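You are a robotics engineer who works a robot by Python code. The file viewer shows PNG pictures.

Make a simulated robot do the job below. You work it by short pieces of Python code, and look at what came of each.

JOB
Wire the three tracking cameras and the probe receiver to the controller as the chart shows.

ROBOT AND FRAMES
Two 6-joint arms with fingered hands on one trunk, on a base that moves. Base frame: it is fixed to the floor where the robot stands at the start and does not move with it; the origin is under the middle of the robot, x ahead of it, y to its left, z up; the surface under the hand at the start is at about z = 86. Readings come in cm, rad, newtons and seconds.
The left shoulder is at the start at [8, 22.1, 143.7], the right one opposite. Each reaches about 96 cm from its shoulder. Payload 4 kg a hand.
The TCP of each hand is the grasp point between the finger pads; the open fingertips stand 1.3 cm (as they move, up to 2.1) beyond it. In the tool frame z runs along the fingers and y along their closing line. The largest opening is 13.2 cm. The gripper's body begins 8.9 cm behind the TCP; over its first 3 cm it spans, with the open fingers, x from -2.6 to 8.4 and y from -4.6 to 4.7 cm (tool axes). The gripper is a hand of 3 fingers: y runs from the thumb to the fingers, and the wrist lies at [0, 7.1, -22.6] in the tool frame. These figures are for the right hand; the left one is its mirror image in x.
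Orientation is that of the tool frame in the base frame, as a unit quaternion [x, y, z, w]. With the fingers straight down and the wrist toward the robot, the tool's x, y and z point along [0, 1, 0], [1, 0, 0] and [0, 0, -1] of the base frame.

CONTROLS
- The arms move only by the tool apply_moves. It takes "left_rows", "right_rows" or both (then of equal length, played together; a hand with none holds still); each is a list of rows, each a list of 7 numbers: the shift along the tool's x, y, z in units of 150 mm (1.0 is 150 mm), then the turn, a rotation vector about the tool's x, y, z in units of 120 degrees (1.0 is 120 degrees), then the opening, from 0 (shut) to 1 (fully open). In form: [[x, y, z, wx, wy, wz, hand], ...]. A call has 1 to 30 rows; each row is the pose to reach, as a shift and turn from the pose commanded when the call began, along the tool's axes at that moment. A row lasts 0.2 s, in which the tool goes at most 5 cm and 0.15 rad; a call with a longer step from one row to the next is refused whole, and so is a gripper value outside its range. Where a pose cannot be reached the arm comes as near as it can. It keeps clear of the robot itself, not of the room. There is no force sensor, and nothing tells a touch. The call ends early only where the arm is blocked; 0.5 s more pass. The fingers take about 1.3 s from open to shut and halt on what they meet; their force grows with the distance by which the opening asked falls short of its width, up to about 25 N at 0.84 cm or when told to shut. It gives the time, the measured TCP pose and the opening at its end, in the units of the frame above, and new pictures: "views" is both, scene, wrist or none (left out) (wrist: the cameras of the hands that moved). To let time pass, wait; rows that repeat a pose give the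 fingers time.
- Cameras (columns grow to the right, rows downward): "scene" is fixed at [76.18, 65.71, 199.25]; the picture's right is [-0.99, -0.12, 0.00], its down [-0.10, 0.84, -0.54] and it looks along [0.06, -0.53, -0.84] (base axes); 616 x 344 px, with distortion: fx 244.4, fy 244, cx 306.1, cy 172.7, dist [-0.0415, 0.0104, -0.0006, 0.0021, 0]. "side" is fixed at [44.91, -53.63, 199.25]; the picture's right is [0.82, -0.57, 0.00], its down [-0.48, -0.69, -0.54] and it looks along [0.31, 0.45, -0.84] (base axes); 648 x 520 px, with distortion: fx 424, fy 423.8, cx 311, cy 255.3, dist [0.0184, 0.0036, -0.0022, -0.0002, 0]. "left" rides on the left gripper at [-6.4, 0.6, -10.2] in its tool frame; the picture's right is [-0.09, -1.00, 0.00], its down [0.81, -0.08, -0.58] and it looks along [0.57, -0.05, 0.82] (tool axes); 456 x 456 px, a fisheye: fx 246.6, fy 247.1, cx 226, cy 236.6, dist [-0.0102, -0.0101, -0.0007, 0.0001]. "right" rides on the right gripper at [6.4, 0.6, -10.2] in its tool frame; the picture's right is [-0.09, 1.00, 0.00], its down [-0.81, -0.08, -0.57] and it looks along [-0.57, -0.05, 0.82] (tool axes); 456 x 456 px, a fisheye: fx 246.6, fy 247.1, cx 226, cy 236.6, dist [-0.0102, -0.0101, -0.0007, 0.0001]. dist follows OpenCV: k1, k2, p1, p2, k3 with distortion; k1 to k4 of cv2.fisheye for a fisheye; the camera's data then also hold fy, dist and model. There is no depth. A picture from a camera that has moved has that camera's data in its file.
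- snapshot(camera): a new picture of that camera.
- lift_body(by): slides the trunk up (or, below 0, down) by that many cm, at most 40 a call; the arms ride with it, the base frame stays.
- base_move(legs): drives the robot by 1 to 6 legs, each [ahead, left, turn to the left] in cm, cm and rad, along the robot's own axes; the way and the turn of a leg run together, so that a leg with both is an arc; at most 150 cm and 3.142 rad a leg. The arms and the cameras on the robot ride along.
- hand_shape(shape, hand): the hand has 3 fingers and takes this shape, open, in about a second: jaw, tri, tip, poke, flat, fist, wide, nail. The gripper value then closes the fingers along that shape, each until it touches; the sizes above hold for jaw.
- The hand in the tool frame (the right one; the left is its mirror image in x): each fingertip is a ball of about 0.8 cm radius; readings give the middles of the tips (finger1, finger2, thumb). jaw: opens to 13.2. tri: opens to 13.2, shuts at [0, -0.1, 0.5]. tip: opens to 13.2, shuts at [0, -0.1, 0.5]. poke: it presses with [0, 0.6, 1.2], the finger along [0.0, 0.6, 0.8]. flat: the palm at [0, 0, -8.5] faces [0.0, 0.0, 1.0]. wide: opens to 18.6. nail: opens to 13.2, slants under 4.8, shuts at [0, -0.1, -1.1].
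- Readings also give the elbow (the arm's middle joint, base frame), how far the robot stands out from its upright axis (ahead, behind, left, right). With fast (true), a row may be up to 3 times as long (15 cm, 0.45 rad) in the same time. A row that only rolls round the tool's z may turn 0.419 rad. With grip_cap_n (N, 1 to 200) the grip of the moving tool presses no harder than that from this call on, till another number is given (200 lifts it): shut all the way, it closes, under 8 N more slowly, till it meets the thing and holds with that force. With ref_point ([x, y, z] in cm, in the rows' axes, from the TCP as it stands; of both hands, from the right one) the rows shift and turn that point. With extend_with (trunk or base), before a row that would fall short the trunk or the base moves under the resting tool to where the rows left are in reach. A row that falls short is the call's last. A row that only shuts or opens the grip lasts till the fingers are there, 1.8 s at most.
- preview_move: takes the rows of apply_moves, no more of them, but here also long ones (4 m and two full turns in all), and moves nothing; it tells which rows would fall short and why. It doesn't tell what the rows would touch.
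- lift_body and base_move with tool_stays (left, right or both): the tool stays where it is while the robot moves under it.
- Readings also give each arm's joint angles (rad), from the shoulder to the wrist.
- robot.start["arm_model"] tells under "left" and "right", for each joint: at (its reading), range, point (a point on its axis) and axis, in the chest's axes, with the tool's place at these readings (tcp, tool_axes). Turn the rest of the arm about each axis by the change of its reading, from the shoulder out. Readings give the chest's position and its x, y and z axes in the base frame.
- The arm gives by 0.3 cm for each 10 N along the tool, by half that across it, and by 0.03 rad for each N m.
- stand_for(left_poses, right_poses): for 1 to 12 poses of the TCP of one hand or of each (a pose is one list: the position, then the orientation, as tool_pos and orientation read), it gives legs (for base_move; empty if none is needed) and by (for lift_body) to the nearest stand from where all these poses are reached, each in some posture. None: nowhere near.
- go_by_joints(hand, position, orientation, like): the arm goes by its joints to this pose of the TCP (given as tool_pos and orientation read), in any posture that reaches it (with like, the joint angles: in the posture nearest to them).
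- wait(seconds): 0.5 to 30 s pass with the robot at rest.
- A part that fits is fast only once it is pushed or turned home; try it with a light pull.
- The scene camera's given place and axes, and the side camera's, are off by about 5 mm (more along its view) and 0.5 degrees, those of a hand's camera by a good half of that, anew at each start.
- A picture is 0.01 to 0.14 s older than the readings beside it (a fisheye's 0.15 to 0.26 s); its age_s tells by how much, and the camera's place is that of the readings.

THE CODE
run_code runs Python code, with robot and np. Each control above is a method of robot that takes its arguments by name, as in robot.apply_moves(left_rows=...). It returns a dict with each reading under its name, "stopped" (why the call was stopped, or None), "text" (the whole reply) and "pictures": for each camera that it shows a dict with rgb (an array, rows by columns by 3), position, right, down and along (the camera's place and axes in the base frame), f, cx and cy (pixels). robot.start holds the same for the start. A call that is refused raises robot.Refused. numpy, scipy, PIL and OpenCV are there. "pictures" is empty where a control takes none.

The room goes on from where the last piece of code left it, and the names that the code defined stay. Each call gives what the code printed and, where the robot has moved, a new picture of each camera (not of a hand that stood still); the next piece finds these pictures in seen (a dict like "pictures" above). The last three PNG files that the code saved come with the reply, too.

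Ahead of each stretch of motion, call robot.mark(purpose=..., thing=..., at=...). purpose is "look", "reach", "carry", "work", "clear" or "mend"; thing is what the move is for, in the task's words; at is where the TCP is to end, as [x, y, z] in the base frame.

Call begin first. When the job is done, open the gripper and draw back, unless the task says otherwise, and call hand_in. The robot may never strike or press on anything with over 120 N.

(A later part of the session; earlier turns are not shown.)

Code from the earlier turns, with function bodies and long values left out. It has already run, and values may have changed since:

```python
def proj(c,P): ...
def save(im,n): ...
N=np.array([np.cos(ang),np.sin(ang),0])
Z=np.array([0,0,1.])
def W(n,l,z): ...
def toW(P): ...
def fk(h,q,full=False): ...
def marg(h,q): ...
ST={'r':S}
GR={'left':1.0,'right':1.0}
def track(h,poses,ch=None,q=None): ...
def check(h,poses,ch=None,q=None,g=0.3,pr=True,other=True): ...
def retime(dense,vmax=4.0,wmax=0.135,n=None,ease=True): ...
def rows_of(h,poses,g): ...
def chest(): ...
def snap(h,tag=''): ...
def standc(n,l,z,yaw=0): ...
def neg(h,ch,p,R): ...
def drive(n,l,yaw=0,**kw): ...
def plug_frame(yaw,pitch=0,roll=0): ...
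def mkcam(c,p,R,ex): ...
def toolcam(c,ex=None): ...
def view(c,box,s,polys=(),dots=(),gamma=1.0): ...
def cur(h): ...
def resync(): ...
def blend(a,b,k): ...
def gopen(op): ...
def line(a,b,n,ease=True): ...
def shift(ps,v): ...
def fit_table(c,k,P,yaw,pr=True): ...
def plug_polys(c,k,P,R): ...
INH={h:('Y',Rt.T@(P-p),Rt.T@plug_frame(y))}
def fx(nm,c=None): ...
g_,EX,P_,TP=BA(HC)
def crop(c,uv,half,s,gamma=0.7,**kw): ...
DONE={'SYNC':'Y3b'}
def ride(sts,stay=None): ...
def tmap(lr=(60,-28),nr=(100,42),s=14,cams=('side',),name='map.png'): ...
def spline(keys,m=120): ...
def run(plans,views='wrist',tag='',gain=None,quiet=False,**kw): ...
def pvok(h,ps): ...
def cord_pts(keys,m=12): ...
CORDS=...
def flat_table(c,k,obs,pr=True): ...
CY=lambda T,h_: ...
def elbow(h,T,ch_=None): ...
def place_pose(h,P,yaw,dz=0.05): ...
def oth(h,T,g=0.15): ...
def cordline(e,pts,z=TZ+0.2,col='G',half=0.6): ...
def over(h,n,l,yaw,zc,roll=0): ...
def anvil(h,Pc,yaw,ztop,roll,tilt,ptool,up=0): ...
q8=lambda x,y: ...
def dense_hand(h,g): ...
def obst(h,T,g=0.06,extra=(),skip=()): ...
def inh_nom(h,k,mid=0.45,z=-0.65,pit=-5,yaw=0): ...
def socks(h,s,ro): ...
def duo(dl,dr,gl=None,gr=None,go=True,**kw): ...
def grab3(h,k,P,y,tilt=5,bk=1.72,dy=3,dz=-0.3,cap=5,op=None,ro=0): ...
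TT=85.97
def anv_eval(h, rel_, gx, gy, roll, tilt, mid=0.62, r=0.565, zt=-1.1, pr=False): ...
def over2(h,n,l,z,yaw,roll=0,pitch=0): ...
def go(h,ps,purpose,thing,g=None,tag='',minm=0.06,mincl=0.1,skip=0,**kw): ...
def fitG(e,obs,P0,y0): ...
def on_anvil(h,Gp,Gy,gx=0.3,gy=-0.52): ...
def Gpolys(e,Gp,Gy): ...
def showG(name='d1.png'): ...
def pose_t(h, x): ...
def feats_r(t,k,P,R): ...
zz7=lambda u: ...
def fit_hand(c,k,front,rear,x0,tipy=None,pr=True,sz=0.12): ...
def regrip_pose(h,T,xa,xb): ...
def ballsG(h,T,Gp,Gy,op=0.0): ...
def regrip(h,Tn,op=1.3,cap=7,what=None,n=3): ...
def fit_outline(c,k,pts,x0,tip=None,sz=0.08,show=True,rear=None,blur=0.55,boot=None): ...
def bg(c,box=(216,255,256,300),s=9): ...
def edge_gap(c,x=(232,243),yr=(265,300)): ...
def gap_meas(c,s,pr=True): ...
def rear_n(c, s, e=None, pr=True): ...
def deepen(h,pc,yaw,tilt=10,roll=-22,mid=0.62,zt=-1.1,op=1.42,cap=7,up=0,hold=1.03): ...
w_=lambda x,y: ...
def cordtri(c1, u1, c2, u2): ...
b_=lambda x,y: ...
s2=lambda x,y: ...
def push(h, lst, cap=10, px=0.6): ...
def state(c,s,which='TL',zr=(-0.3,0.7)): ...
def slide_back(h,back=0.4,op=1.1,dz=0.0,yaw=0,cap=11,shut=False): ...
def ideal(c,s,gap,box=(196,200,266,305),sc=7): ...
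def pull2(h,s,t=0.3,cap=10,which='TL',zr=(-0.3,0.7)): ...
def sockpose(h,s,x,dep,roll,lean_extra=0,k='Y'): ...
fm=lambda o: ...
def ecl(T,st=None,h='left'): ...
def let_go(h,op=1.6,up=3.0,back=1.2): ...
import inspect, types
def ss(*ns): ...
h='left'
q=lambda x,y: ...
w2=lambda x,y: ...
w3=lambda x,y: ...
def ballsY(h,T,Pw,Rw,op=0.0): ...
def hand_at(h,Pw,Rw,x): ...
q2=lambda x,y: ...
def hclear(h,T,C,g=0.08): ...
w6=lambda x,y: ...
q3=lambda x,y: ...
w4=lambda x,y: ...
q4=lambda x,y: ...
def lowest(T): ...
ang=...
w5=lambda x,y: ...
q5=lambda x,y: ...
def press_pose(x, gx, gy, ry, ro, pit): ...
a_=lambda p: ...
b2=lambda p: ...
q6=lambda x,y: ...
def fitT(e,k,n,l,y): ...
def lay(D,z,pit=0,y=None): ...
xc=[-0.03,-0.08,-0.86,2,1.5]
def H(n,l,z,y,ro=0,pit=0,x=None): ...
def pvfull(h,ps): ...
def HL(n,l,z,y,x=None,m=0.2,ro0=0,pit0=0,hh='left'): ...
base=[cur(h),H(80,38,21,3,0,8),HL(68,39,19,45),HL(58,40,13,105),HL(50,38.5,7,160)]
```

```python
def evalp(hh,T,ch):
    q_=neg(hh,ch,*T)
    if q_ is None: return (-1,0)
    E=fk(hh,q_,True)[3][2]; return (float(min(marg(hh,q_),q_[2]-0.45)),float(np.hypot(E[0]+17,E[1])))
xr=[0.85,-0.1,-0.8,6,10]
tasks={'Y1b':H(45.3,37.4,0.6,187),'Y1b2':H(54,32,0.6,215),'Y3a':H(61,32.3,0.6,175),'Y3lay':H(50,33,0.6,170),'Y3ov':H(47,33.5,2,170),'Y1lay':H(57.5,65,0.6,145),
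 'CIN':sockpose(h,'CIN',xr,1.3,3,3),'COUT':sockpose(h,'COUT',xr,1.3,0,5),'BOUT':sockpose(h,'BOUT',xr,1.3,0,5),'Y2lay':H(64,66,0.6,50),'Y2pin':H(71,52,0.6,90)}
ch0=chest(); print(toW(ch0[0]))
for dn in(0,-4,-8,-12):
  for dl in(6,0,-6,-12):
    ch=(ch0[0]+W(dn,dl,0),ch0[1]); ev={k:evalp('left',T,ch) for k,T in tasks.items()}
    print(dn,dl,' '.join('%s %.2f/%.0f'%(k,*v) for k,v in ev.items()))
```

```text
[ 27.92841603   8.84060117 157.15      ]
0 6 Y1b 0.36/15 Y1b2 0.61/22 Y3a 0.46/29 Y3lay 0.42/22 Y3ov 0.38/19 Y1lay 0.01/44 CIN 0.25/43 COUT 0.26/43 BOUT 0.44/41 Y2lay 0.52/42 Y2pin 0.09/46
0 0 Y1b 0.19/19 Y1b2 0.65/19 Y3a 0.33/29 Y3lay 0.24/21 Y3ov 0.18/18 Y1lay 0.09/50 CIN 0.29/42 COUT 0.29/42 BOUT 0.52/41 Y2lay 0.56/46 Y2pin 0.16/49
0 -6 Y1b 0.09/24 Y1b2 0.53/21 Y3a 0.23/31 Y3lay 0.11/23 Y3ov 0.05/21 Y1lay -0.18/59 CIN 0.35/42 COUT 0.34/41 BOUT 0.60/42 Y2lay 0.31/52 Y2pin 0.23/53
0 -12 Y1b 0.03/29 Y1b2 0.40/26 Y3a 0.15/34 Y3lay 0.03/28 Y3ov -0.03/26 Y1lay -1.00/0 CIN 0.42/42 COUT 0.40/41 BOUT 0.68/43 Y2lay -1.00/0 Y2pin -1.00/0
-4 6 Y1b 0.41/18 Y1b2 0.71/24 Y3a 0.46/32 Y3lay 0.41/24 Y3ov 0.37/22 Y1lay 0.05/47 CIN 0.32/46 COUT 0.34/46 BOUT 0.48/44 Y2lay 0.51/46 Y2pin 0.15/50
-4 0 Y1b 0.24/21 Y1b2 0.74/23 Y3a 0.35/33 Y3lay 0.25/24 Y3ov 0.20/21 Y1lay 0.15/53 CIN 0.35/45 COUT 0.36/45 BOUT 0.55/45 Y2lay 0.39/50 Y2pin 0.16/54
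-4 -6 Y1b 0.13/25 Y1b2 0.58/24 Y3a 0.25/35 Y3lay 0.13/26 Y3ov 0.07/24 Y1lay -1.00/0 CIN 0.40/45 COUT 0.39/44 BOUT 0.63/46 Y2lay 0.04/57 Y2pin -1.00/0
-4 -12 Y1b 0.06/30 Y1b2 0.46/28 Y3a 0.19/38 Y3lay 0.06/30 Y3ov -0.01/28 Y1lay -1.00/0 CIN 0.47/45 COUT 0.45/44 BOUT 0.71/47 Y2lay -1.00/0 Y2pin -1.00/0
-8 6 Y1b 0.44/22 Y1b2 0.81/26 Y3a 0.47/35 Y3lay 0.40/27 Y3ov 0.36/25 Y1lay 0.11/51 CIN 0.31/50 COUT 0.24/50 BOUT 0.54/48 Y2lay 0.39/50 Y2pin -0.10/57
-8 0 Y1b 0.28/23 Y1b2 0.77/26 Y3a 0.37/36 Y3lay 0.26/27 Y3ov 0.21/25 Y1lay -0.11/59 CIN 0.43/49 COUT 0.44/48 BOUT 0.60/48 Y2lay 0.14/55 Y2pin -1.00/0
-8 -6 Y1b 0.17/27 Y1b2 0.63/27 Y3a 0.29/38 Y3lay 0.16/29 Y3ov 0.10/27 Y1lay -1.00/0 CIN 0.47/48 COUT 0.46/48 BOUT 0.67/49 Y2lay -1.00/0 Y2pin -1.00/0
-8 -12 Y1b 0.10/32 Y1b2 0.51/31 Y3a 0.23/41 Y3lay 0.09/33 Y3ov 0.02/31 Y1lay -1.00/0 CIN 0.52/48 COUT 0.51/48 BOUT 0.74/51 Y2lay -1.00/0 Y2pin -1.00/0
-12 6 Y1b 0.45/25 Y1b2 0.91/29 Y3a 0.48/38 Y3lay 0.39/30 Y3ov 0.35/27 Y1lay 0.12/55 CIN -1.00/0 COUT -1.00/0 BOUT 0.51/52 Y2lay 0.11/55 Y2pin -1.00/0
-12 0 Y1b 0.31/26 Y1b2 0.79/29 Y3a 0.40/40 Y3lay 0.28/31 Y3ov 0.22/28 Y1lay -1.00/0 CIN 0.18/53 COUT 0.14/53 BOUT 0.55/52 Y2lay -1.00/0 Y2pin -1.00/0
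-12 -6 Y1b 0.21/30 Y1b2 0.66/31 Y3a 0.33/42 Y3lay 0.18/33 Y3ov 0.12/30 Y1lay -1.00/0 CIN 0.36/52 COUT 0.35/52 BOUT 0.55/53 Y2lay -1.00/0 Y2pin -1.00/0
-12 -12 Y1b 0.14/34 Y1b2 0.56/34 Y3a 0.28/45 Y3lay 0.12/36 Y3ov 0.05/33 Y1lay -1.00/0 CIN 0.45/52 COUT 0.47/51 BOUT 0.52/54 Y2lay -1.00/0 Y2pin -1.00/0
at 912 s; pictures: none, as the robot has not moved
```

```python
def at_G(y,D=3.9): return H(61.1+D*np.cos(np.radians(y)),62.4+D*np.sin(np.radians(y)),0.6,y)
for dn,dl in((-6,4),(-7,3),(-8,3),(-8,5),(-7,5),(-9,6),(-10,7)):
    ch=(ch0[0]+W(dn,dl,0),ch0[1])
    print(dn,dl,' '.join('%d: %.2f'%(y,evalp('left',at_G(y),ch)[0]) for y in(20,50,80,100,115,130,145,160)),'|',' '.join('%s %.2f/%.0f'%(k,*evalp('left',tasks[k],ch)) for k in('Y1b','CIN','COUT')))
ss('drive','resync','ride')
```

```text
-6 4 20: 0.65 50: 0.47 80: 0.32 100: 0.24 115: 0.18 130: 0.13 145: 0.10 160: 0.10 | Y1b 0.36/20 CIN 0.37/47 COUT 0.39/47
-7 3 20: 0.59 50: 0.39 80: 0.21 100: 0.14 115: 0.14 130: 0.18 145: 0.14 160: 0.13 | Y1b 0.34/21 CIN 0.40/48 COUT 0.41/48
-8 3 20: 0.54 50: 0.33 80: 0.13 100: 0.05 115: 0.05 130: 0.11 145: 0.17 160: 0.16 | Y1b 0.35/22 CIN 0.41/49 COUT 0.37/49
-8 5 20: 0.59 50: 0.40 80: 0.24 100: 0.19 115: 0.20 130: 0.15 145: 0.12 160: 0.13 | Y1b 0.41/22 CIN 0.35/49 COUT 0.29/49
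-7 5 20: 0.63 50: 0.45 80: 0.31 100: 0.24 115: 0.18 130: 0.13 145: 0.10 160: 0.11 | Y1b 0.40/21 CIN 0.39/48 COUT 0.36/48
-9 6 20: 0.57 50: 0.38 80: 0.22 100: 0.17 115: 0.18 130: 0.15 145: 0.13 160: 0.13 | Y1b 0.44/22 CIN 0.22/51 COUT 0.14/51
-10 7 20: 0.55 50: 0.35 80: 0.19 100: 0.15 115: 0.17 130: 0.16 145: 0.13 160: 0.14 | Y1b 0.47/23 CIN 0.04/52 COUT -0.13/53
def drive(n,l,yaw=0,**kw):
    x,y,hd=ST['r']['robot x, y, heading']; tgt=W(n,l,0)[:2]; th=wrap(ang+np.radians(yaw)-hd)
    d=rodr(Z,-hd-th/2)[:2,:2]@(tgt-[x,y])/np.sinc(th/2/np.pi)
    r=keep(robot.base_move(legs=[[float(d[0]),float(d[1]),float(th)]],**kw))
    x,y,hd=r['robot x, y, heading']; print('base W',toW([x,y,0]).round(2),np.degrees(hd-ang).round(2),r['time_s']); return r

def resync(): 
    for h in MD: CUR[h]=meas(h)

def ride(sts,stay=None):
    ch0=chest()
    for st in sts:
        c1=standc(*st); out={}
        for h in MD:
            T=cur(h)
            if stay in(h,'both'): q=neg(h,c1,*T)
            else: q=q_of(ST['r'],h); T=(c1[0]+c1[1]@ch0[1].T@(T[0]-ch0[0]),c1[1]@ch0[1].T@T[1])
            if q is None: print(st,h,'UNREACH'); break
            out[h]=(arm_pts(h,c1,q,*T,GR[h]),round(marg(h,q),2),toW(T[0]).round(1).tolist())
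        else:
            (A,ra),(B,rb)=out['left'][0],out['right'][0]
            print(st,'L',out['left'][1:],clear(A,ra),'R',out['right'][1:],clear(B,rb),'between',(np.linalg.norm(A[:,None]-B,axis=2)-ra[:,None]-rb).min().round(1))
at 912 s; pictures: none, as the robot has not moved
```

```python
pre=let_go(h); ps=pre+[shift(pre[-1],W(-1.5,0,0.6))]
r=go(h,ps,'clear','seated plug',tag='up',skip=1)
print(toW(ST['r']['robot x, y, heading'][:2]+[0]) if isinstance(ST['r']['robot x, y, heading'],list) else ST['r']['robot x, y, heading'])
ride([(19.2,13.3,157.15,0)])
```

```text
left W [ 87.01  38.19 102.18] err [-0.16 -0.14  0.15] [-0.1 -0.1 -0.1] open 1.73  t 913.0
left {'n': 3, 'marg': np.float64(0.42), 'at': 2, 'jstep': np.float64(0.07), 'clear': (0.7, 5, 14), 'cat': 0, 'other': np.float64(31.0), 'qend': [-0.01, 0.15, 1.71, -0.75, -1.59, -1.68]}
preview: every row is in reach
left W [ 83.74  38.12 105.62] err [-0.1  -0.05  0.06] [-0.1 -0.2 -0.1] open 1.76  t 914.2
[27.18892842  8.79103358  0.        ]
(19.2, 13.3, 157.15, 0) L (np.float64(0.42), [76.3, 42.8, 105.2]) (9.7, 5, 0) R (np.float64(0.31), [51.0, -33.1, 101.1]) (15.0, 8, 12) between 30.9
at 914 s; pictures: scene, left, side
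```

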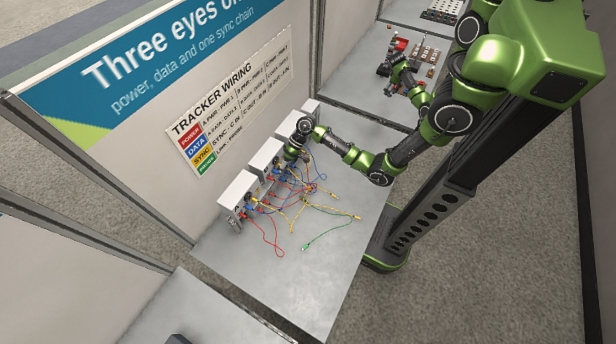

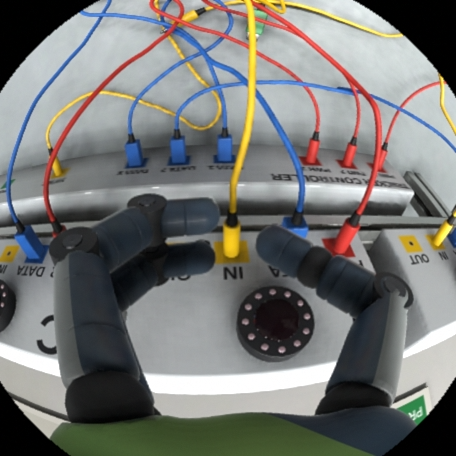

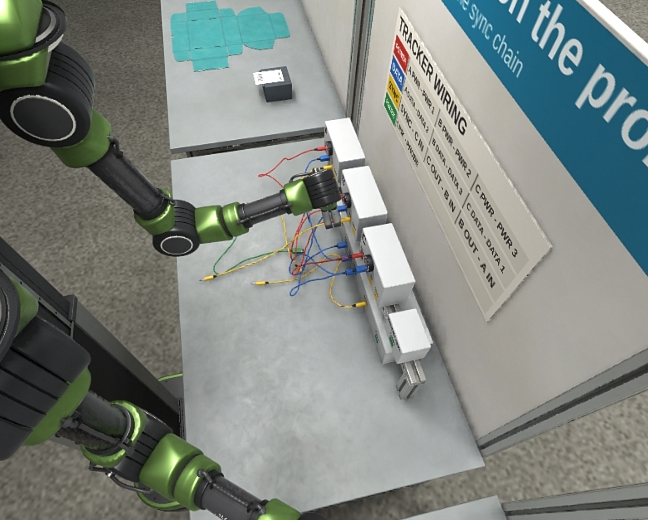

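```python
robot.mark(purpose='reach',thing='yellow sync plug Y1b',at=W(76,42.7,105.5).tolist())
r=drive(19.2,13.3); resync(); print(r['stopped'],toW(cur(h)[0]),toW(cur('right')[0]))
cs=fx('side',snap('side'))
Py,yy=fit_table(cs,'Y',W(45.3,37.4,TT+0.55),187); print(toW(Py),yy)
save(crop(cs,proj(cs,Py),22,18,polys=plug_polys(cs,'Y',Py,plug_frame(yy))),'a.png')
CORDS['Y1']=cord_pts([(85.5,38.3,16.8),(81,38.6,14.8),(76.5,39.5,10.5),(72.5,42,5),(68,42.3,1.2),(60,40.3,0.3),(48,37.8,0.3)])
keys=[cur(h),HL(66,42,18,45),HL(56,41,12,105),HL(48.5,38.5,6,160),H(*toW(Py)[:2],2.2,yy)]
ps=retime(spline(keys),vmax=4,wmax=0.135); print(len(ps),{k:min(hclear(h,p,C,0.14) for p in ps) for k,C in CORDS.items()})
d=check(h,ps,g=0.14); print(pvfull(h,ps))
```

```text
base W [19.   13.23  0.  ] -2160.28 917.0
None [ 44.19924725  72.01750789 105.56      ] [ 72.849484    -2.59211906 101.65      ]
plug moved by [0.48 0.14] yaw 182.1 rms 0.22 190
[45.77917275 37.54027968 86.52      ] 182.0564602805922
crop origin 187 255 scale 18
(66, 42, 18, 45) roll,pitch (np.int64(-16), np.int64(16)) (0.21, [20.0, 12.0])
(56, 41, 12, 105) roll,pitch (np.int64(-32), np.int64(-12)) (0.2, [12.0, 20.0])
(48.5, 38.5, 6, 160) roll,pitch (np.int64(-8), np.int64(-4)) (0.22, [11.0, 20.0])
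33 {'B1': 12.7, 'B2': 11.8, 'B3': 18.9, 'R2': 14.9, 'R1': 20.4, 'Y2': 15.5, 'R3': 10.2, 'Y1': 1.7}
left {'n': 33, 'marg': np.float64(0.16), 'at': 15, 'jstep': np.float64(0.14), 'clear': (1.4, 8, 6), 'cat': 32, 'other': np.float64(22.3), 'qend': [-0.42, -0.02, 1.41, 0.67, -1.61, 1.27]}
every row is in reach
left fingertips at the last pose, as now bent (base frame): [[58.4, 18.4, 88.4], [56.1, 19.3, 88.5], [56.0, 15.7, 88.6]]
at 917 s; pictures: scene, right, left, side, a.png
```

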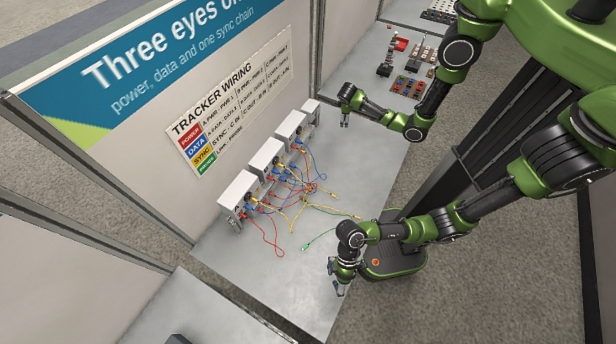

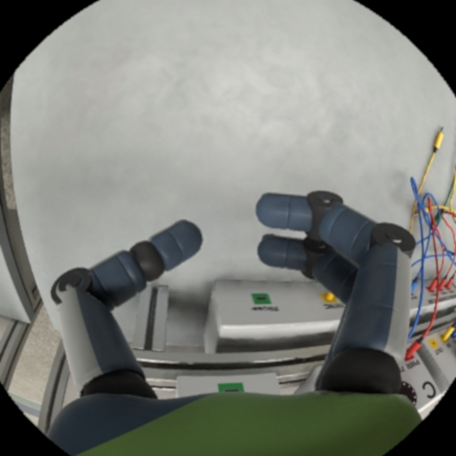

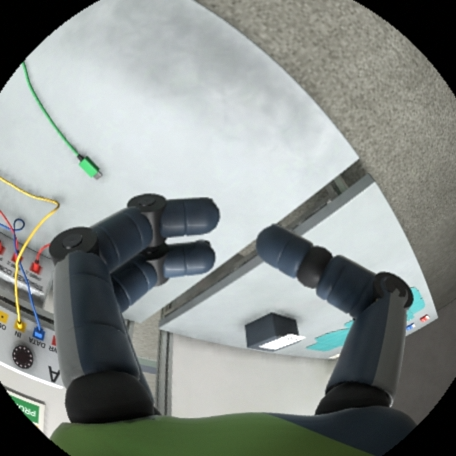

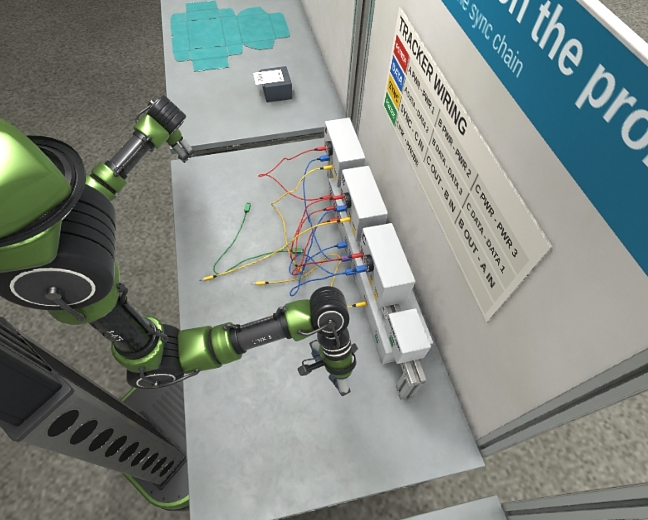

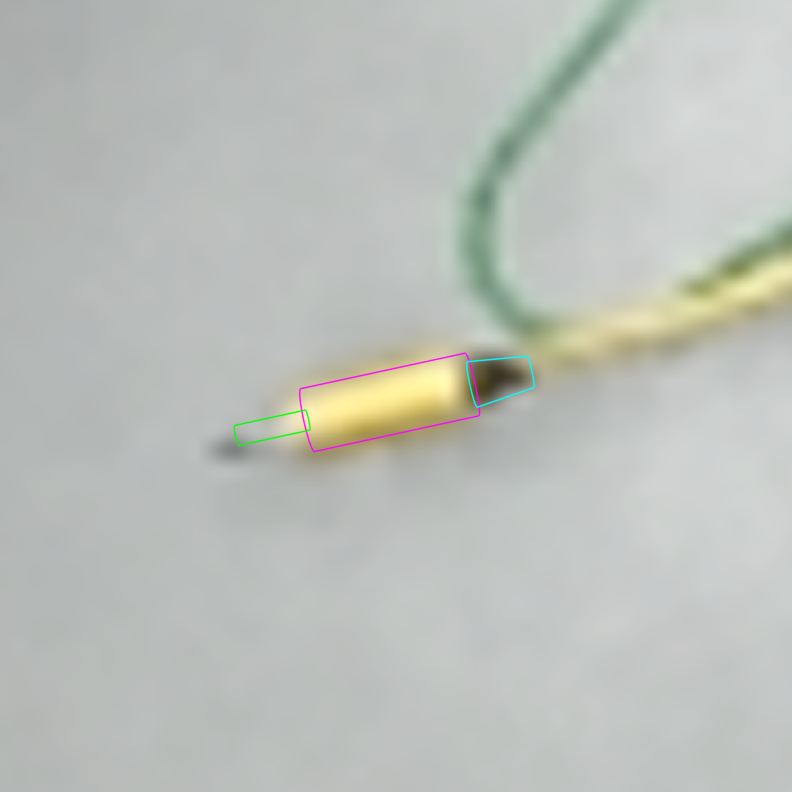

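```python
print('ang was',ang); ang=float(np.arctan2(N[1],N[0])); print(ang, np.degrees(ST['r']['robot x, y, heading'][2]-ang))
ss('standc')
import dis
used=set()
for k,v in list(globals().items()):
    if isinstance(v,types.FunctionType):
        def walk(co):
            for i_ in dis.get_instructions(co):
                if i_.opname=='LOAD_GLOBAL': used.add((i_.argval,k))
            for c_ in co.co_consts:
                if hasattr(c_,'co_code'): walk(c_)
        walk(v.__code__)
from collections import defaultdict
U=defaultdict(list)
for n_,k in used:
    if n_ in globals() and not isinstance(globals()[n_],(types.FunctionType,types.ModuleType,type)): U[n_].append(k)
print({k:(v[:4] if len(v)<8 else len(v)) for k,v in U.items()})
for yaw in(0,10,20):
    ch=standc(19.0,13.2,157.15,yaw); print(yaw,' '.join('%s %.2f/%.0f'%(k,*evalp('left',T,ch)) for k,T in tasks.items()))
```

```text
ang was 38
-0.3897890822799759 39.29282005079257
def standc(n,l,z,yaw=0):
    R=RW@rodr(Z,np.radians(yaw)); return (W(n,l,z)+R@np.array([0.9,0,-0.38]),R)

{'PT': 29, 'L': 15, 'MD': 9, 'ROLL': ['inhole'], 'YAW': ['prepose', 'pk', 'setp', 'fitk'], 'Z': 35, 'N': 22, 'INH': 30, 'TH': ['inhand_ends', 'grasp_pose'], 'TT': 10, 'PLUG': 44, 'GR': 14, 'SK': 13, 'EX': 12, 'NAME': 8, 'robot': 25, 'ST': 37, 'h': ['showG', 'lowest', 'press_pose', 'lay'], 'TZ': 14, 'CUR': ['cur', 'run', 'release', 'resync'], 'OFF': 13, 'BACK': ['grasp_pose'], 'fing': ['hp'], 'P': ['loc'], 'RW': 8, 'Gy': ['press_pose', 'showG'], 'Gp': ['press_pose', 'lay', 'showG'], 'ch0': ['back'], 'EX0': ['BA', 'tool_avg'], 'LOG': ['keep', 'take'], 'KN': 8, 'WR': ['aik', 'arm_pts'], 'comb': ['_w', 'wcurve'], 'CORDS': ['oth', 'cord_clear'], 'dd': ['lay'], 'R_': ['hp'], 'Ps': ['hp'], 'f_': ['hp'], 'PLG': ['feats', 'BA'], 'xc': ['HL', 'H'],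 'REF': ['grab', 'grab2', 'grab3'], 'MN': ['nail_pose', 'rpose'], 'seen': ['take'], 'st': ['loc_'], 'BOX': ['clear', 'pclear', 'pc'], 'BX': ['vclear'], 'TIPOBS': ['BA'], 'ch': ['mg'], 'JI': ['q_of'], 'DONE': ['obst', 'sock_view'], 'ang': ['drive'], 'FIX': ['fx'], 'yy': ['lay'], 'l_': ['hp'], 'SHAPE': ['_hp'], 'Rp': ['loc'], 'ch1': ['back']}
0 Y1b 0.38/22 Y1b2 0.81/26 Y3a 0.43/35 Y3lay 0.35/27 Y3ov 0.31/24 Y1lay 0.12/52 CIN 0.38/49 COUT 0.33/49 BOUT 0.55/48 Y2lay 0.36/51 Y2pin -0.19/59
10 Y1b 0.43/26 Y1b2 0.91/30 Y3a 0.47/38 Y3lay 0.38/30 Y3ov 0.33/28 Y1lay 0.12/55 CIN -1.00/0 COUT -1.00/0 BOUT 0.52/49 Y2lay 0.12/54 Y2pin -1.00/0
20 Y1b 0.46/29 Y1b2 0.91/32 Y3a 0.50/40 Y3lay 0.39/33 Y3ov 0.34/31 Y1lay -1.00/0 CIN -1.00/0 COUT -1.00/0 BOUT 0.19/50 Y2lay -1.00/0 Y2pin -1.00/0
at 917 s; pictures: none, as the robot has not moved
```

```python
print(' '.join('%s %.2f/%.0f'%(k,*evalp('left',T,chest())) for k,T in tasks.items()))
Py0=Py+W(-0.2,0,0)
keys=[cur(h),HL(46,58,15,85),HL(46.5,45,8,145),H(*toW(Py0)[:2],2.3,185)]
ps=retime(spline(keys),vmax=4,wmax=0.135); print(len(ps),{k:min(hclear(h,p,C,0.14) for p in ps) for k,C in CORDS.items()})
d=check(h,ps,g=0.14); print(pvfull(h,ps+[H(*toW(Py0)[:2],0.6,185),H(54,32,0.6,215),H(61,32.3,0.6,175),H(47,33.5,2,170)]))
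```

```text
Y1b 0.48/34 Y1b2 0.79/35 Y3a 0.14/44 Y3lay 0.42/36 Y3ov 0.35/35 Y1lay -1.00/0 CIN -1.00/0 COUT -1.00/0 BOUT -1.00/0 Y2lay -1.00/0 Y2pin -1.00/0
(46, 58, 15, 85) roll,pitch (np.int64(-28), np.int64(12)) (0.22, [8.0, 22.0])
(46.5, 45, 8, 145) roll,pitch (np.int64(-20), np.int64(-12)) (0.23, [7.0, 22.0])
24 {'B1': 21.1, 'B2': 14.5, 'B3': 27.6, 'R2': 21.1, 'R1': 23.9, 'Y2': 20.1, 'R3': 16.1, 'Y1': 1.9}
left {'n': 24, 'marg': np.float64(0.17), 'at': 11, 'jstep': np.float64(0.15), 'clear': (1.5, 8, 6), 'cat': 23, 'other': np.float64(29.0), 'qend': [-0.42, -0.04, 1.43, 0.68, -1.59, 1.31]}
every row is in reach
left fingertips at the last pose, as now bent (base frame): [[58.1, 13.8, 88.2], [56.2, 15.2, 88.3], [55.2, 11.7, 88.4]]
at 917 s; pictures: scene, side
```

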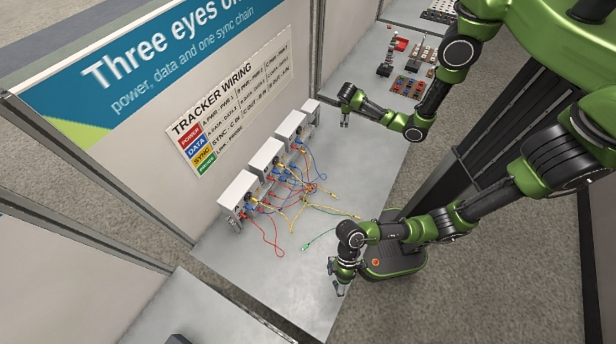

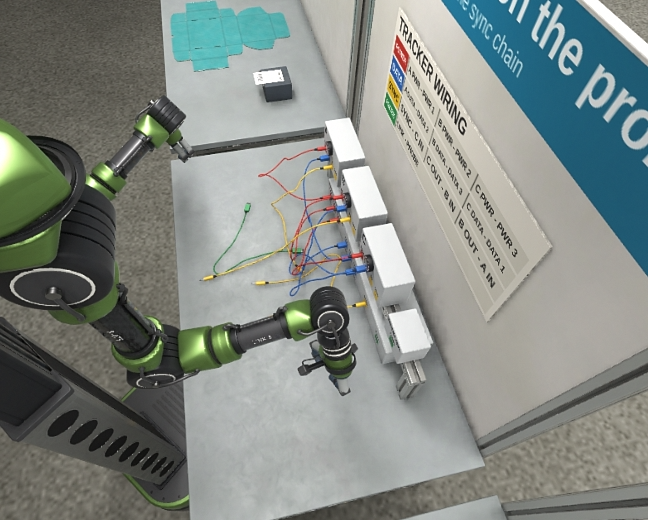

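```python
r=go(h,ps,'reach','yellow sync plug Y1b',g=gopen(1.8),tag='pre')
c=ST[h]; e=mkcam(c,*c['meas'],EX[h]); Py,yy=fitT(e,'Y',*toW(Py0)[:2],185)
save(view(c,(176,120,296,290),6,gamma=0.6,polys=plug_polys(e,'Y',Py,plug_frame(yy))),'d1.png')
```

```text
left {'n': 24, 'marg': np.float64(0.17), 'at': 11, 'jstep': np.float64(0.15), 'clear': (1.5, 8, 6), 'cat': 23, 'other': np.float64(29.0), 'qend': [-0.42, -0.04, 1.43, 0.68, -1.59, 1.31]}
preview: every row is in reach
left W [45.58 37.7  87.5 ] err [0.05 0.08 0.09] [ 0.2  0.3 -0.1] open 1.92  t 922.3
plug moved by [ 0.05 -0.06] yaw 186.0 rms 0.215 1163
Y [45.63 37.48 86.52] 186.0
at 922 s; pictures: scene, left, side, d1.png
```

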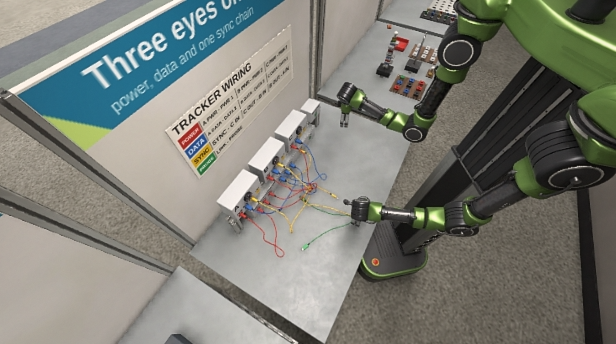

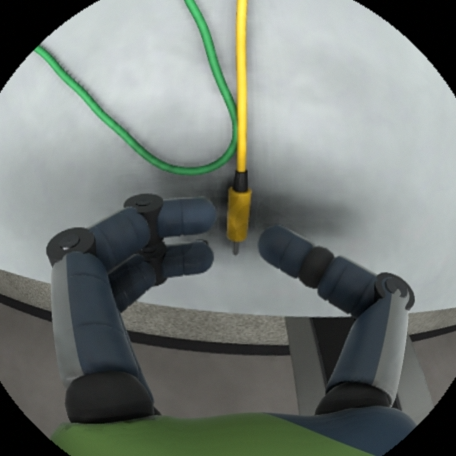

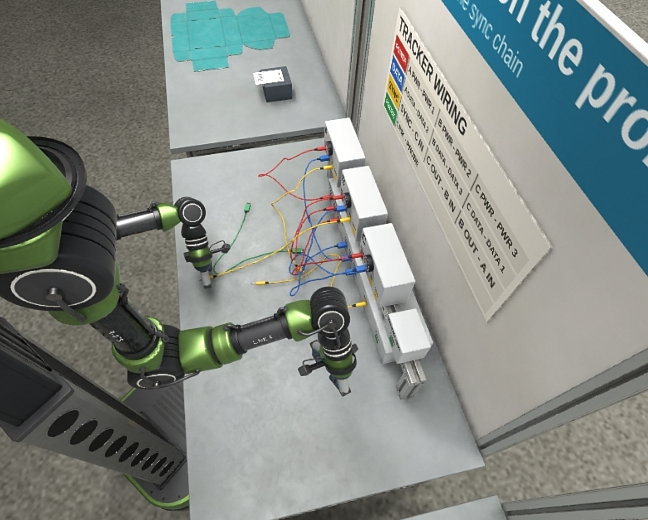

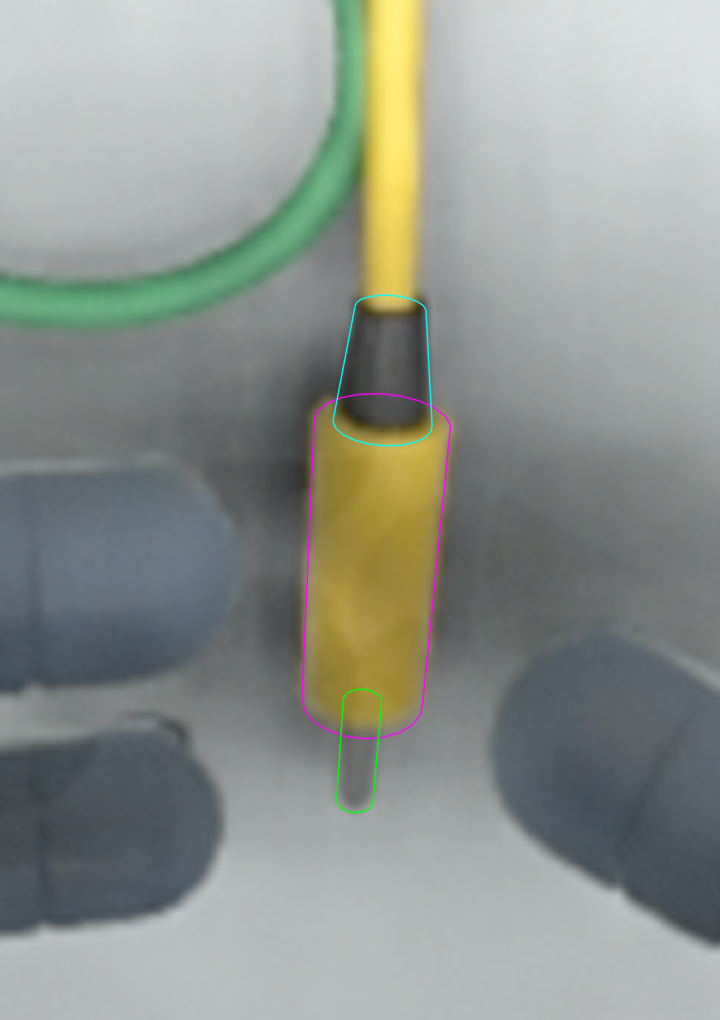

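```python
def pick0(Py,yy,what,x=(-0.03,-0.08,-0.86,2,1.5),back=0.08):
    c=ST[h]; Ry=plug_frame(yy); P=Py-Ry[:,0]*back
    T=hand_at(h,P,plug_frame(yy,0,-2),list(x)); dv=cur(h)[0]-c['meas'][0]; dv[2]=0; T=shift(T,dv)
    ps=line(cur(h),T,4); assert 'every row' in pvok(h,ps)
    robot.mark(purpose='reach',thing=what,at=T[0].tolist())
    r=run({h:(ps,None)},tag='down',grip_cap_n=5); cd=ST[h]
    r=run({h:([T]*3,0)},tag='shut',grip_cap_n=5); cg=ST[h]
    Tm=cg['meas']; INH[h]=('Y',Tm[1].T@(P-Tm[0]),Tm[1].T@Ry); print('in hand',INH[h][1].round(2))
    save(np.hstack([view(x_,(196,200,266,305),7,gamma=0.6) for x_ in (cd,cg)]+[view(cg,(196,200,266,305),7,gamma=0.6,polys=plug_polys(toolcam(cg),*INH[h]))]),'d1.png'); return cg
cg=pick0(Py,yy,'yellow sync plug Y1b')
```

```text
preview: every row is in reach
left W [45.65 37.58 85.8 ] err [0.03 0.02 0.14] [-0.4 -0.1 -0. ] open 1.94  t 923.5
left W [45.63 37.6  85.78] err [0.01 0.04 0.12] [-0.4 -0.1 -0. ] open 0.64 [[-1.24, 1.08, -1.11], [1.18, 0.93, -1.12], [0.05, -1.21, -1.29]] t 924.8
in hand [-0.05 -0.09 -0.74]
at 925 s; pictures: scene, left, side, d1.png
```

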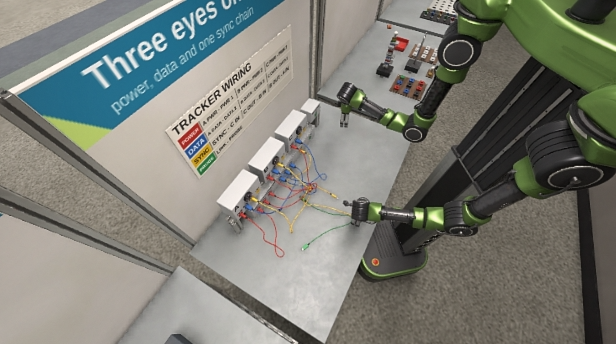

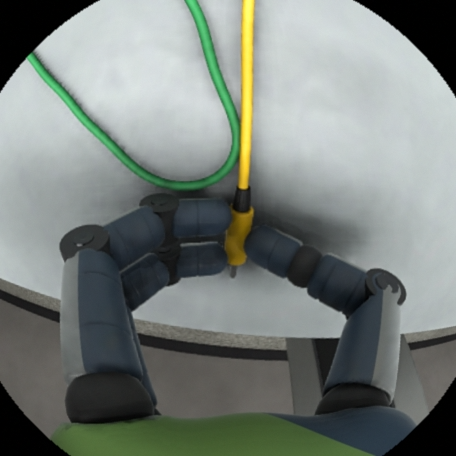

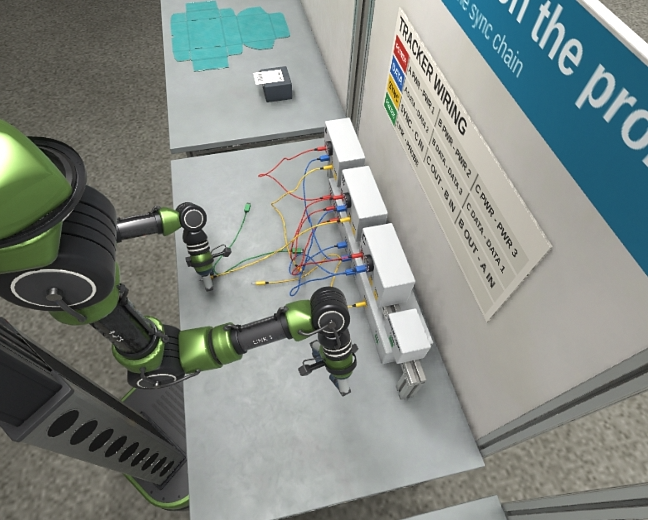

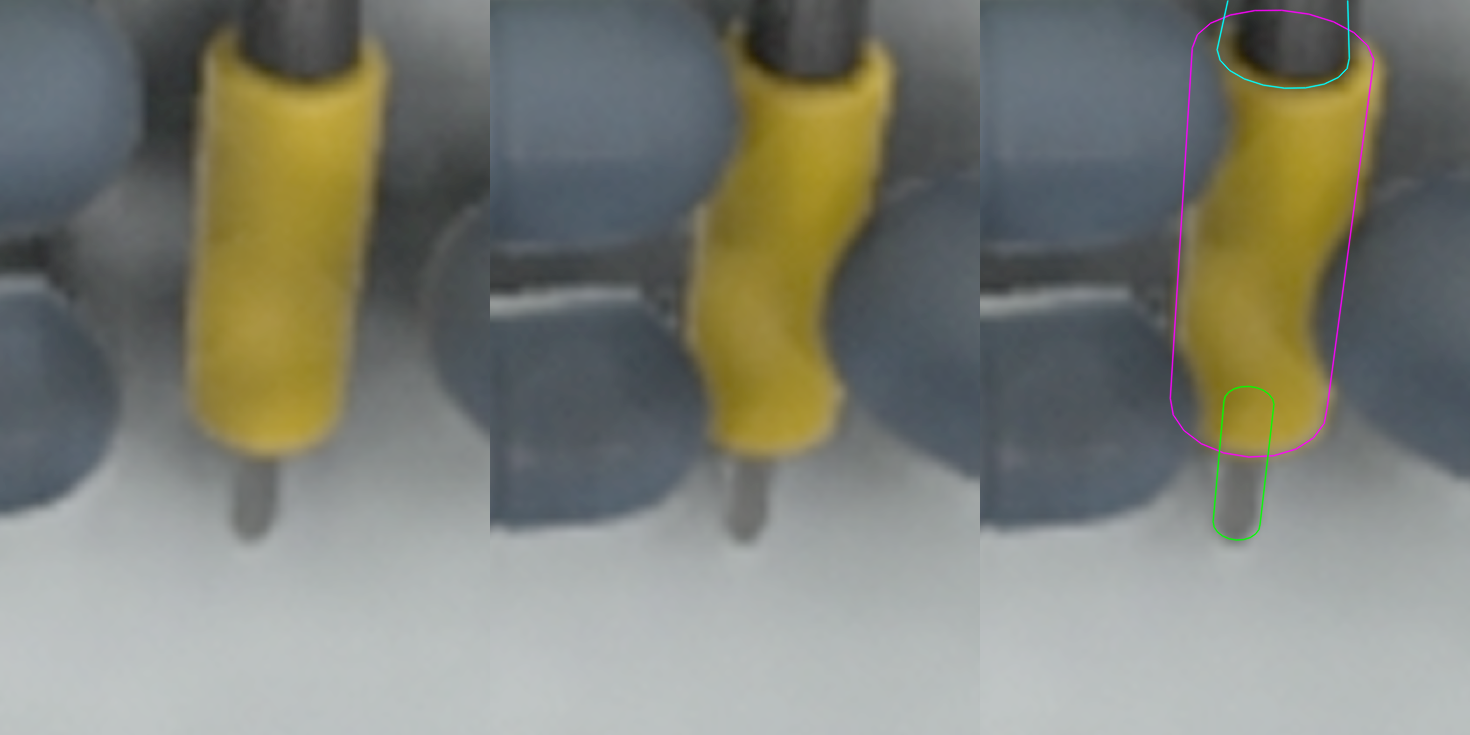

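```python
T0=cur(h); Te=over2(h,53.7,32.3,TT+0.55+0.04,220,-2,0)
keys=[T0,over2(h,46.2,36.9,TT+1.5,188,-2,0),over2(h,50.5,33.6,TT+1.8,208,-2,0),over2(h,54.3,32.4,TT+1.3,225,-2,0),Te]
ps=retime(spline(keys),vmax=2.4,wmax=0.11)
r=go(h,ps,'carry','yellow sync plug Y1b, as a rest for the cord of Y3a',tag='mvY',mincl=-0.6,grip_cap_n=5,gain=0)
if r:
    Tu=shift(Te,Z*2.2); robot.mark(purpose='clear',thing='yellow sync plug Y1b',at=Tu[0].tolist())
    r=run({h:([Te,shift(Te,Z*0.8),Tu],gopen(1.9))},tag='open',gain=0); c=ST[h]
    tmap(lr=(70,10),nr=(92,36),s=13,cams=('side','scene'))
```

```text
left {'n': 10, 'marg': np.float64(0.49), 'at': 0, 'jstep': np.float64(0.11), 'clear': (-0.1, 8, 12), 'cat': 9, 'other': np.float64(24.9), 'qend': [-0.64, 0.07, 1.27, 0.61, -1.05, 1.96]}
preview: every row is in reach
left W [53.53 32.34 85.94] err [-0.03 -0.02  0.12] [-0.   0.   0.2] open 0.58 [[-1.21, 1.07, -1.02], [1.2, 0.94, -1.03], [0.05, -1.21, -1.29]] t 927.4
left W [53.61 32.36 88.07] err [ 0.05 -0.    0.05] [-0.  -0.1  0.2] open 1.91  t 929.3
at 929 s; pictures: scene, left, side, map.png
```

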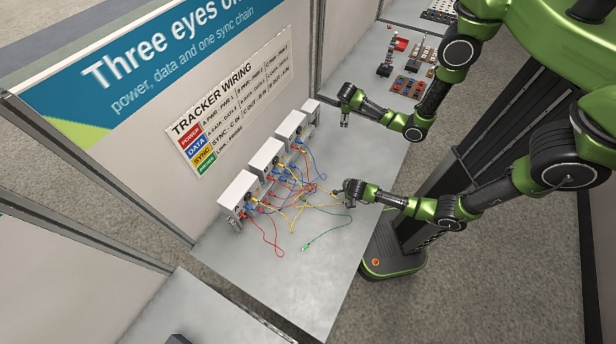

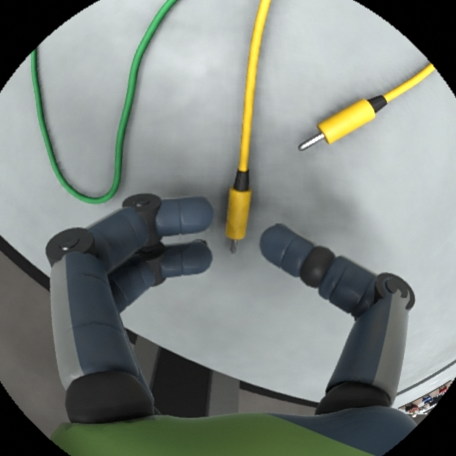

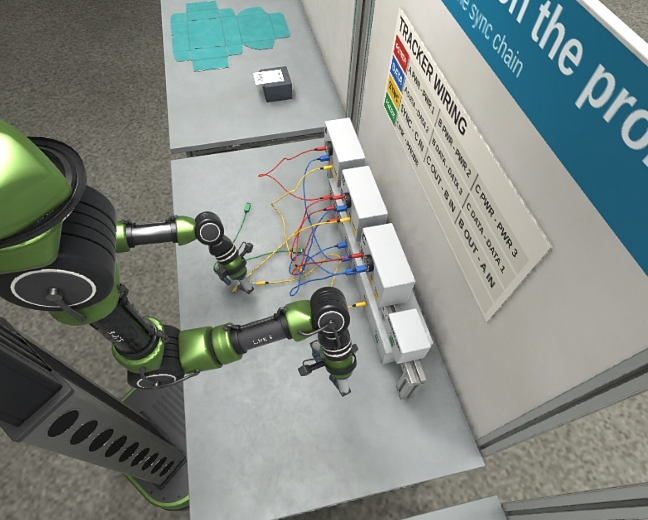

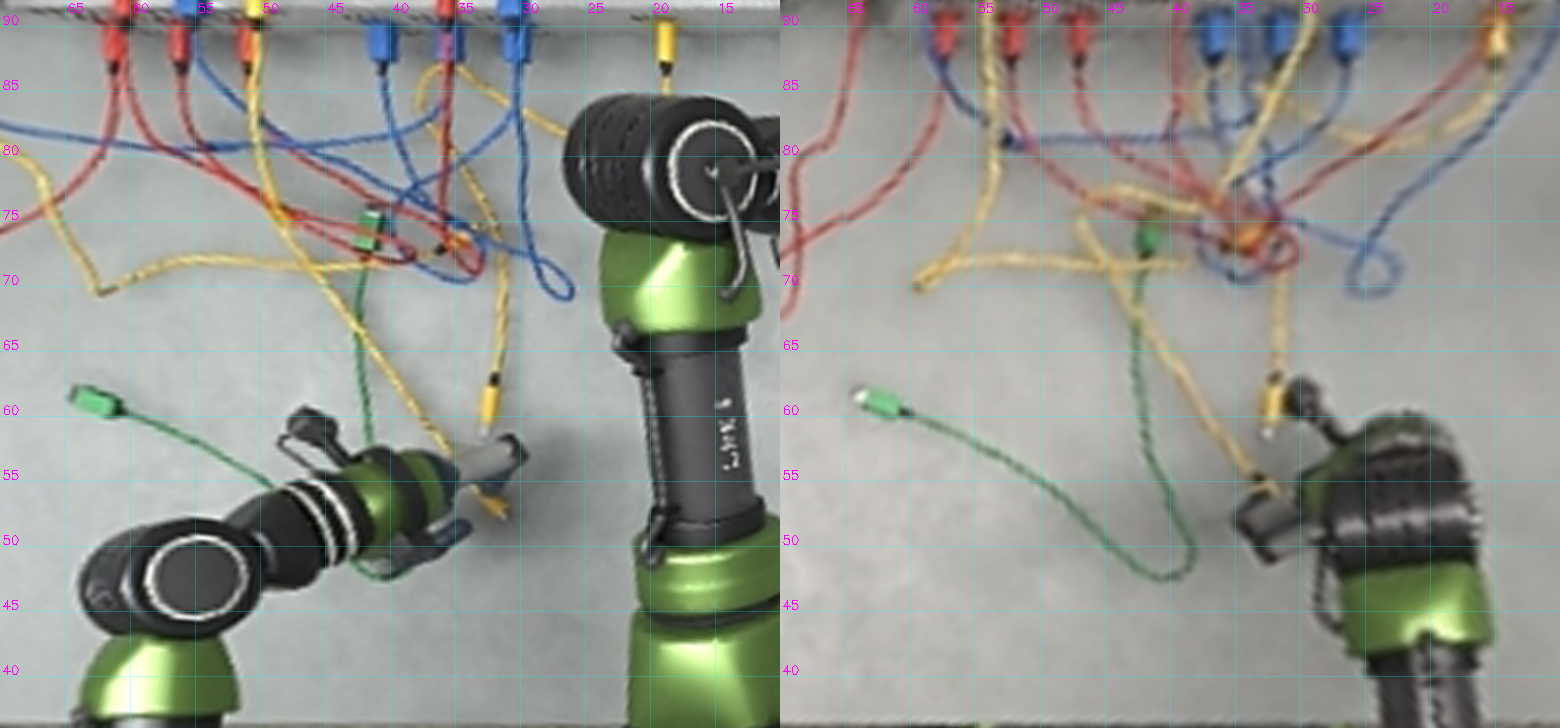

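```python
e=mkcam(c,*c['meas'],EX[h]); Pf,yf=fitT(e,'Y',53.7,32.3,220); Py,yy=fitT(e,'Y',61,32.2,175)
CORDS['B2']=cord_pts([(85,21.5,16.8),(80,21,13),(76,22.5,7.5),(72,25.3,3.5),(69.3,25.5,2.3),(70.5,27.5,2),(74,31,3),(80,37,3.5),(85,38.4,3.7)])
CORDS['Y1']=cord_pts([(85.5,38.3,16.8),(81,38.6,14.8),(77,40.5,9.5),(76.5,45,4),(74,46.5,1.2),(68,42.8,0.4),(60,37,0.3),(56,34.2,0.4)])
Tp=H(*toW(Py)[:2],2.1,yy,-2); T0=cur(h)
ps=retime(spline([T0,shift(blend(T0,Tp,0.5),Z*0.6),Tp]),vmax=3,wmax=0.135); print({k:min(hclear(h,p,C,0.14) for p in ps) for k,C in CORDS.items()})
r=go(h,ps,'reach','yellow sync plug Y3a',g=gopen(1.8),tag='pre')
c=ST[h]; e=mkcam(c,*c['meas'],EX[h]); Py,yy=fitT(e,'Y',*toW(Py)[:2],yy); Pf2,yf2=fitT(e,'Y',*toW(Pf)[:2],yf)
save(view(c,(176,150,316,340),5,gamma=0.6,polys=plug_polys(e,'Y',Py,plug_frame(yy))+plug_polys(e,'Y',Pf,plug_frame(yf))),'d1.png')
```

```text
plug moved by [-0.16 -0.19] yaw 218.7 rms 0.182 1112
Y [53.54 32.11 86.52] 218.7
plug moved by [ 0.02 -0.  ] yaw 171.1 rms 0.077 1230
Y [61.02 32.2  86.52] 171.1
{'B1': 8.2, 'B2': 8.2, 'B3': 14.7, 'R2': 6.4, 'R1': 27.3, 'Y2': 8.8, 'R3': 4.8, 'Y1': 1.8}
left {'n': 9, 'marg': np.float64(0.56), 'at': 8, 'jstep': np.float64(0.12), 'clear': (1.3, 8, 12), 'cat': 8, 'other': np.float64(22.6), 'qend': [-0.63, 0.48, 0.71, 0.64, -1.45, 1.17]}
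preview: every row is in reach
left W [60.99 32.16 87.23] err [-0.   -0.16  0.02] [-0.1 -0.3  0.1] open 1.91  t 931.8
plug moved by [-0.13  0.16] yaw 171.0 rms 0.236 1153
Y [60.89 32.36 86.52] 171.0
plug moved by [0.14 0.11] yaw 217.5 rms 0.193 821
Y [53.67 32.22 86.52] 217.5
at 932 s; pictures: scene, left, side, d1.png
```

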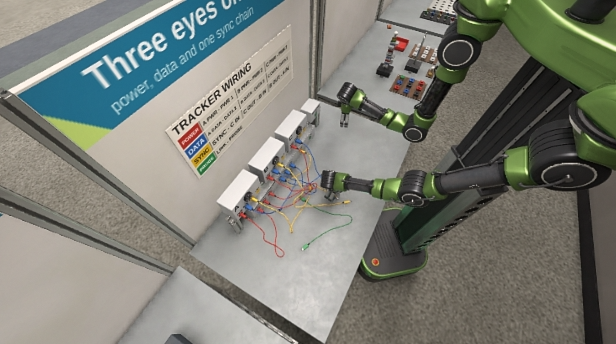

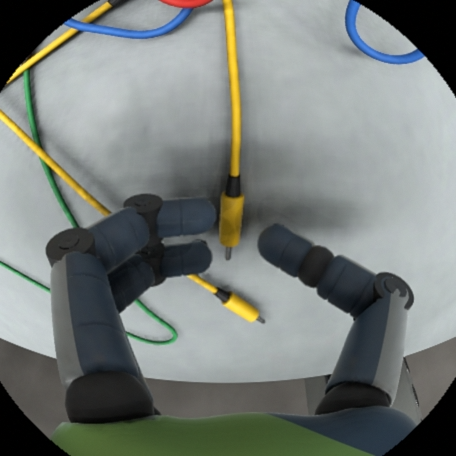

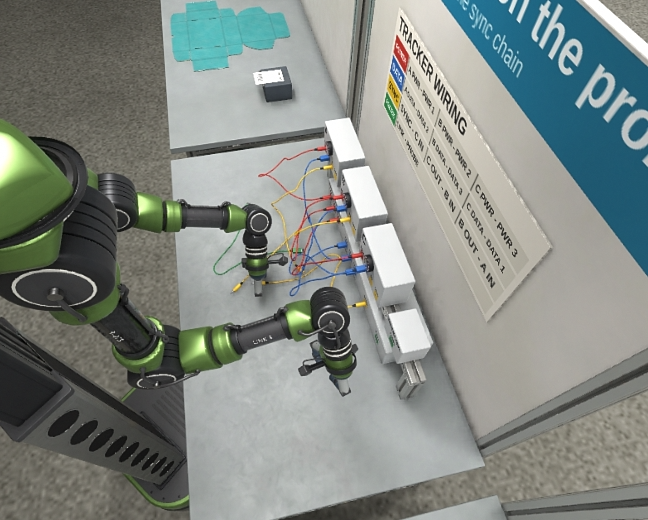

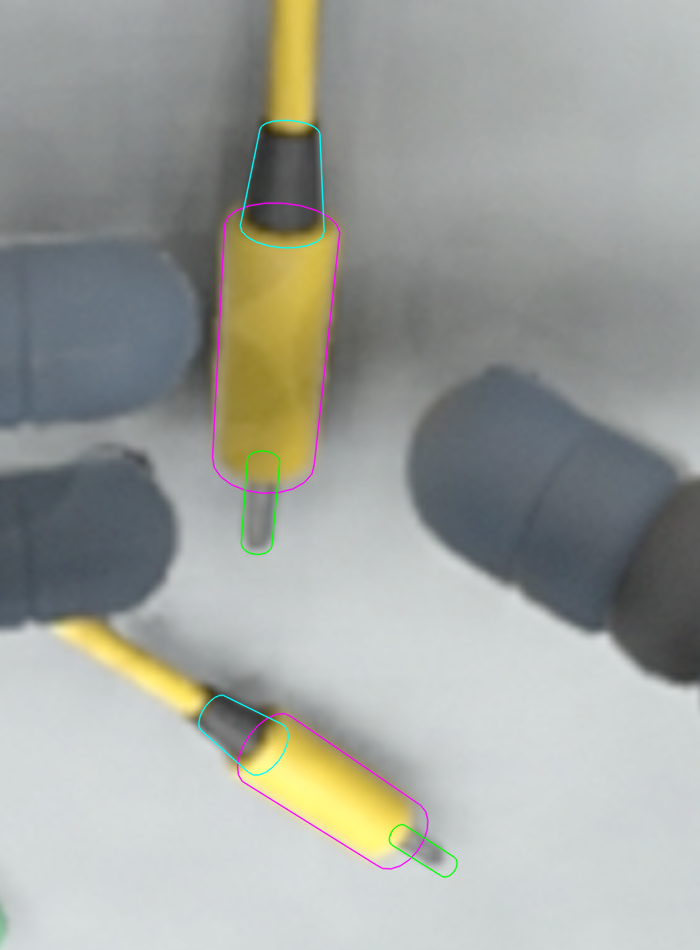

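```python
cg=pick0(Py,yy,'yellow sync plug Y3a')
Pf=(Pf+Pf2)/2; yf=(yf+yf2)/2; Rf=plug_frame(yf)
def ballsF(T,op=0.3):
    out={}
    for n_,(p,rad) in {'th':((0,-1.3-op,-1.3),0.87),'ff':((1.2,1.3+op,-1.1),0.85),'rf':((-1.2,1.3+op,-1.1),0.85)}.items():
        u=Rf.T@(T[0]+T[1]@np.array(p)-Pf); rr=np.hypot(u[1],u[2])
        out[n_]=round(float(min(np.hypot(max(0,abs(u[0])-1.4),max(0,rr-0.55)),np.hypot(max(0,abs(u[0])-2.5),rr)-(0.18 if u[0]>0 else 0.35))-rad),2)
    return out
xb=[0.85,-0.05,-1.05,5,10]
for y_ in(168,175):
  for sx in(0,-0.5):
    for D in(3.5,3.9,4.3):
        Pw=Pf+Rf[:,0]*sx+plug_frame(y_)[:,0]*D; Pw[2]=TT+0.77
        print(y_,sx,D,ballsF(hand_at(h,Pw,plug_frame(y_,-9,-2),xb)))
```

```text
preview: every row is in reach
left W [61.08 32.44 85.95] err [ 0.15 -0.11  0.29] [-0.1 -0.4  0.3] open 1.97  t 932.9
left W [61.09 32.52 85.76] err [ 0.15 -0.02  0.1 ] [-0.1 -0.3  0.4] open 0.67 [[-1.22, 1.11, -1.17], [1.21, 1.19, -1.09], [0.04, -1.13, -1.27]] t 934.2
in hand [ 0.1  -0.17 -0.76]
168 0 3.5 {'th': 0.22, 'ff': 2.53, 'rf': 0.58}
168 0 3.9 {'th': 0.6, 'ff': 2.84, 'rf': 0.88}
168 0 4.3 {'th': 0.98, 'ff': 3.15, 'rf': 1.19}
168 -0.5 3.5 {'th': 0.11, 'ff': 2.53, 'rf': 0.58}
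168 -0.5 3.9 {'th': 0.43, 'ff': 2.84, 'rf': 0.88}
168 -0.5 4.3 {'th': 0.78, 'ff': 3.15, 'rf': 1.19}
175 0 3.5 {'th': -0.02, 'ff': 2.38, 'rf': 0.6}
175 0 3.9 {'th': 0.36, 'ff': 2.67, 'rf': 0.87}
175 0 4.3 {'th': 0.75, 'ff': 2.99, 'rf': 1.14}
175 -0.5 3.5 {'th': -0.22, 'ff': 2.37, 'rf': 0.6}
175 -0.5 3.9 {'th': 0.1, 'ff': 2.64, 'rf': 0.87}
175 -0.5 4.3 {'th': 0.45, 'ff': 2.92, 'rf': 1.14}
at 934 s; pictures: scene, left, side, d1.png
```

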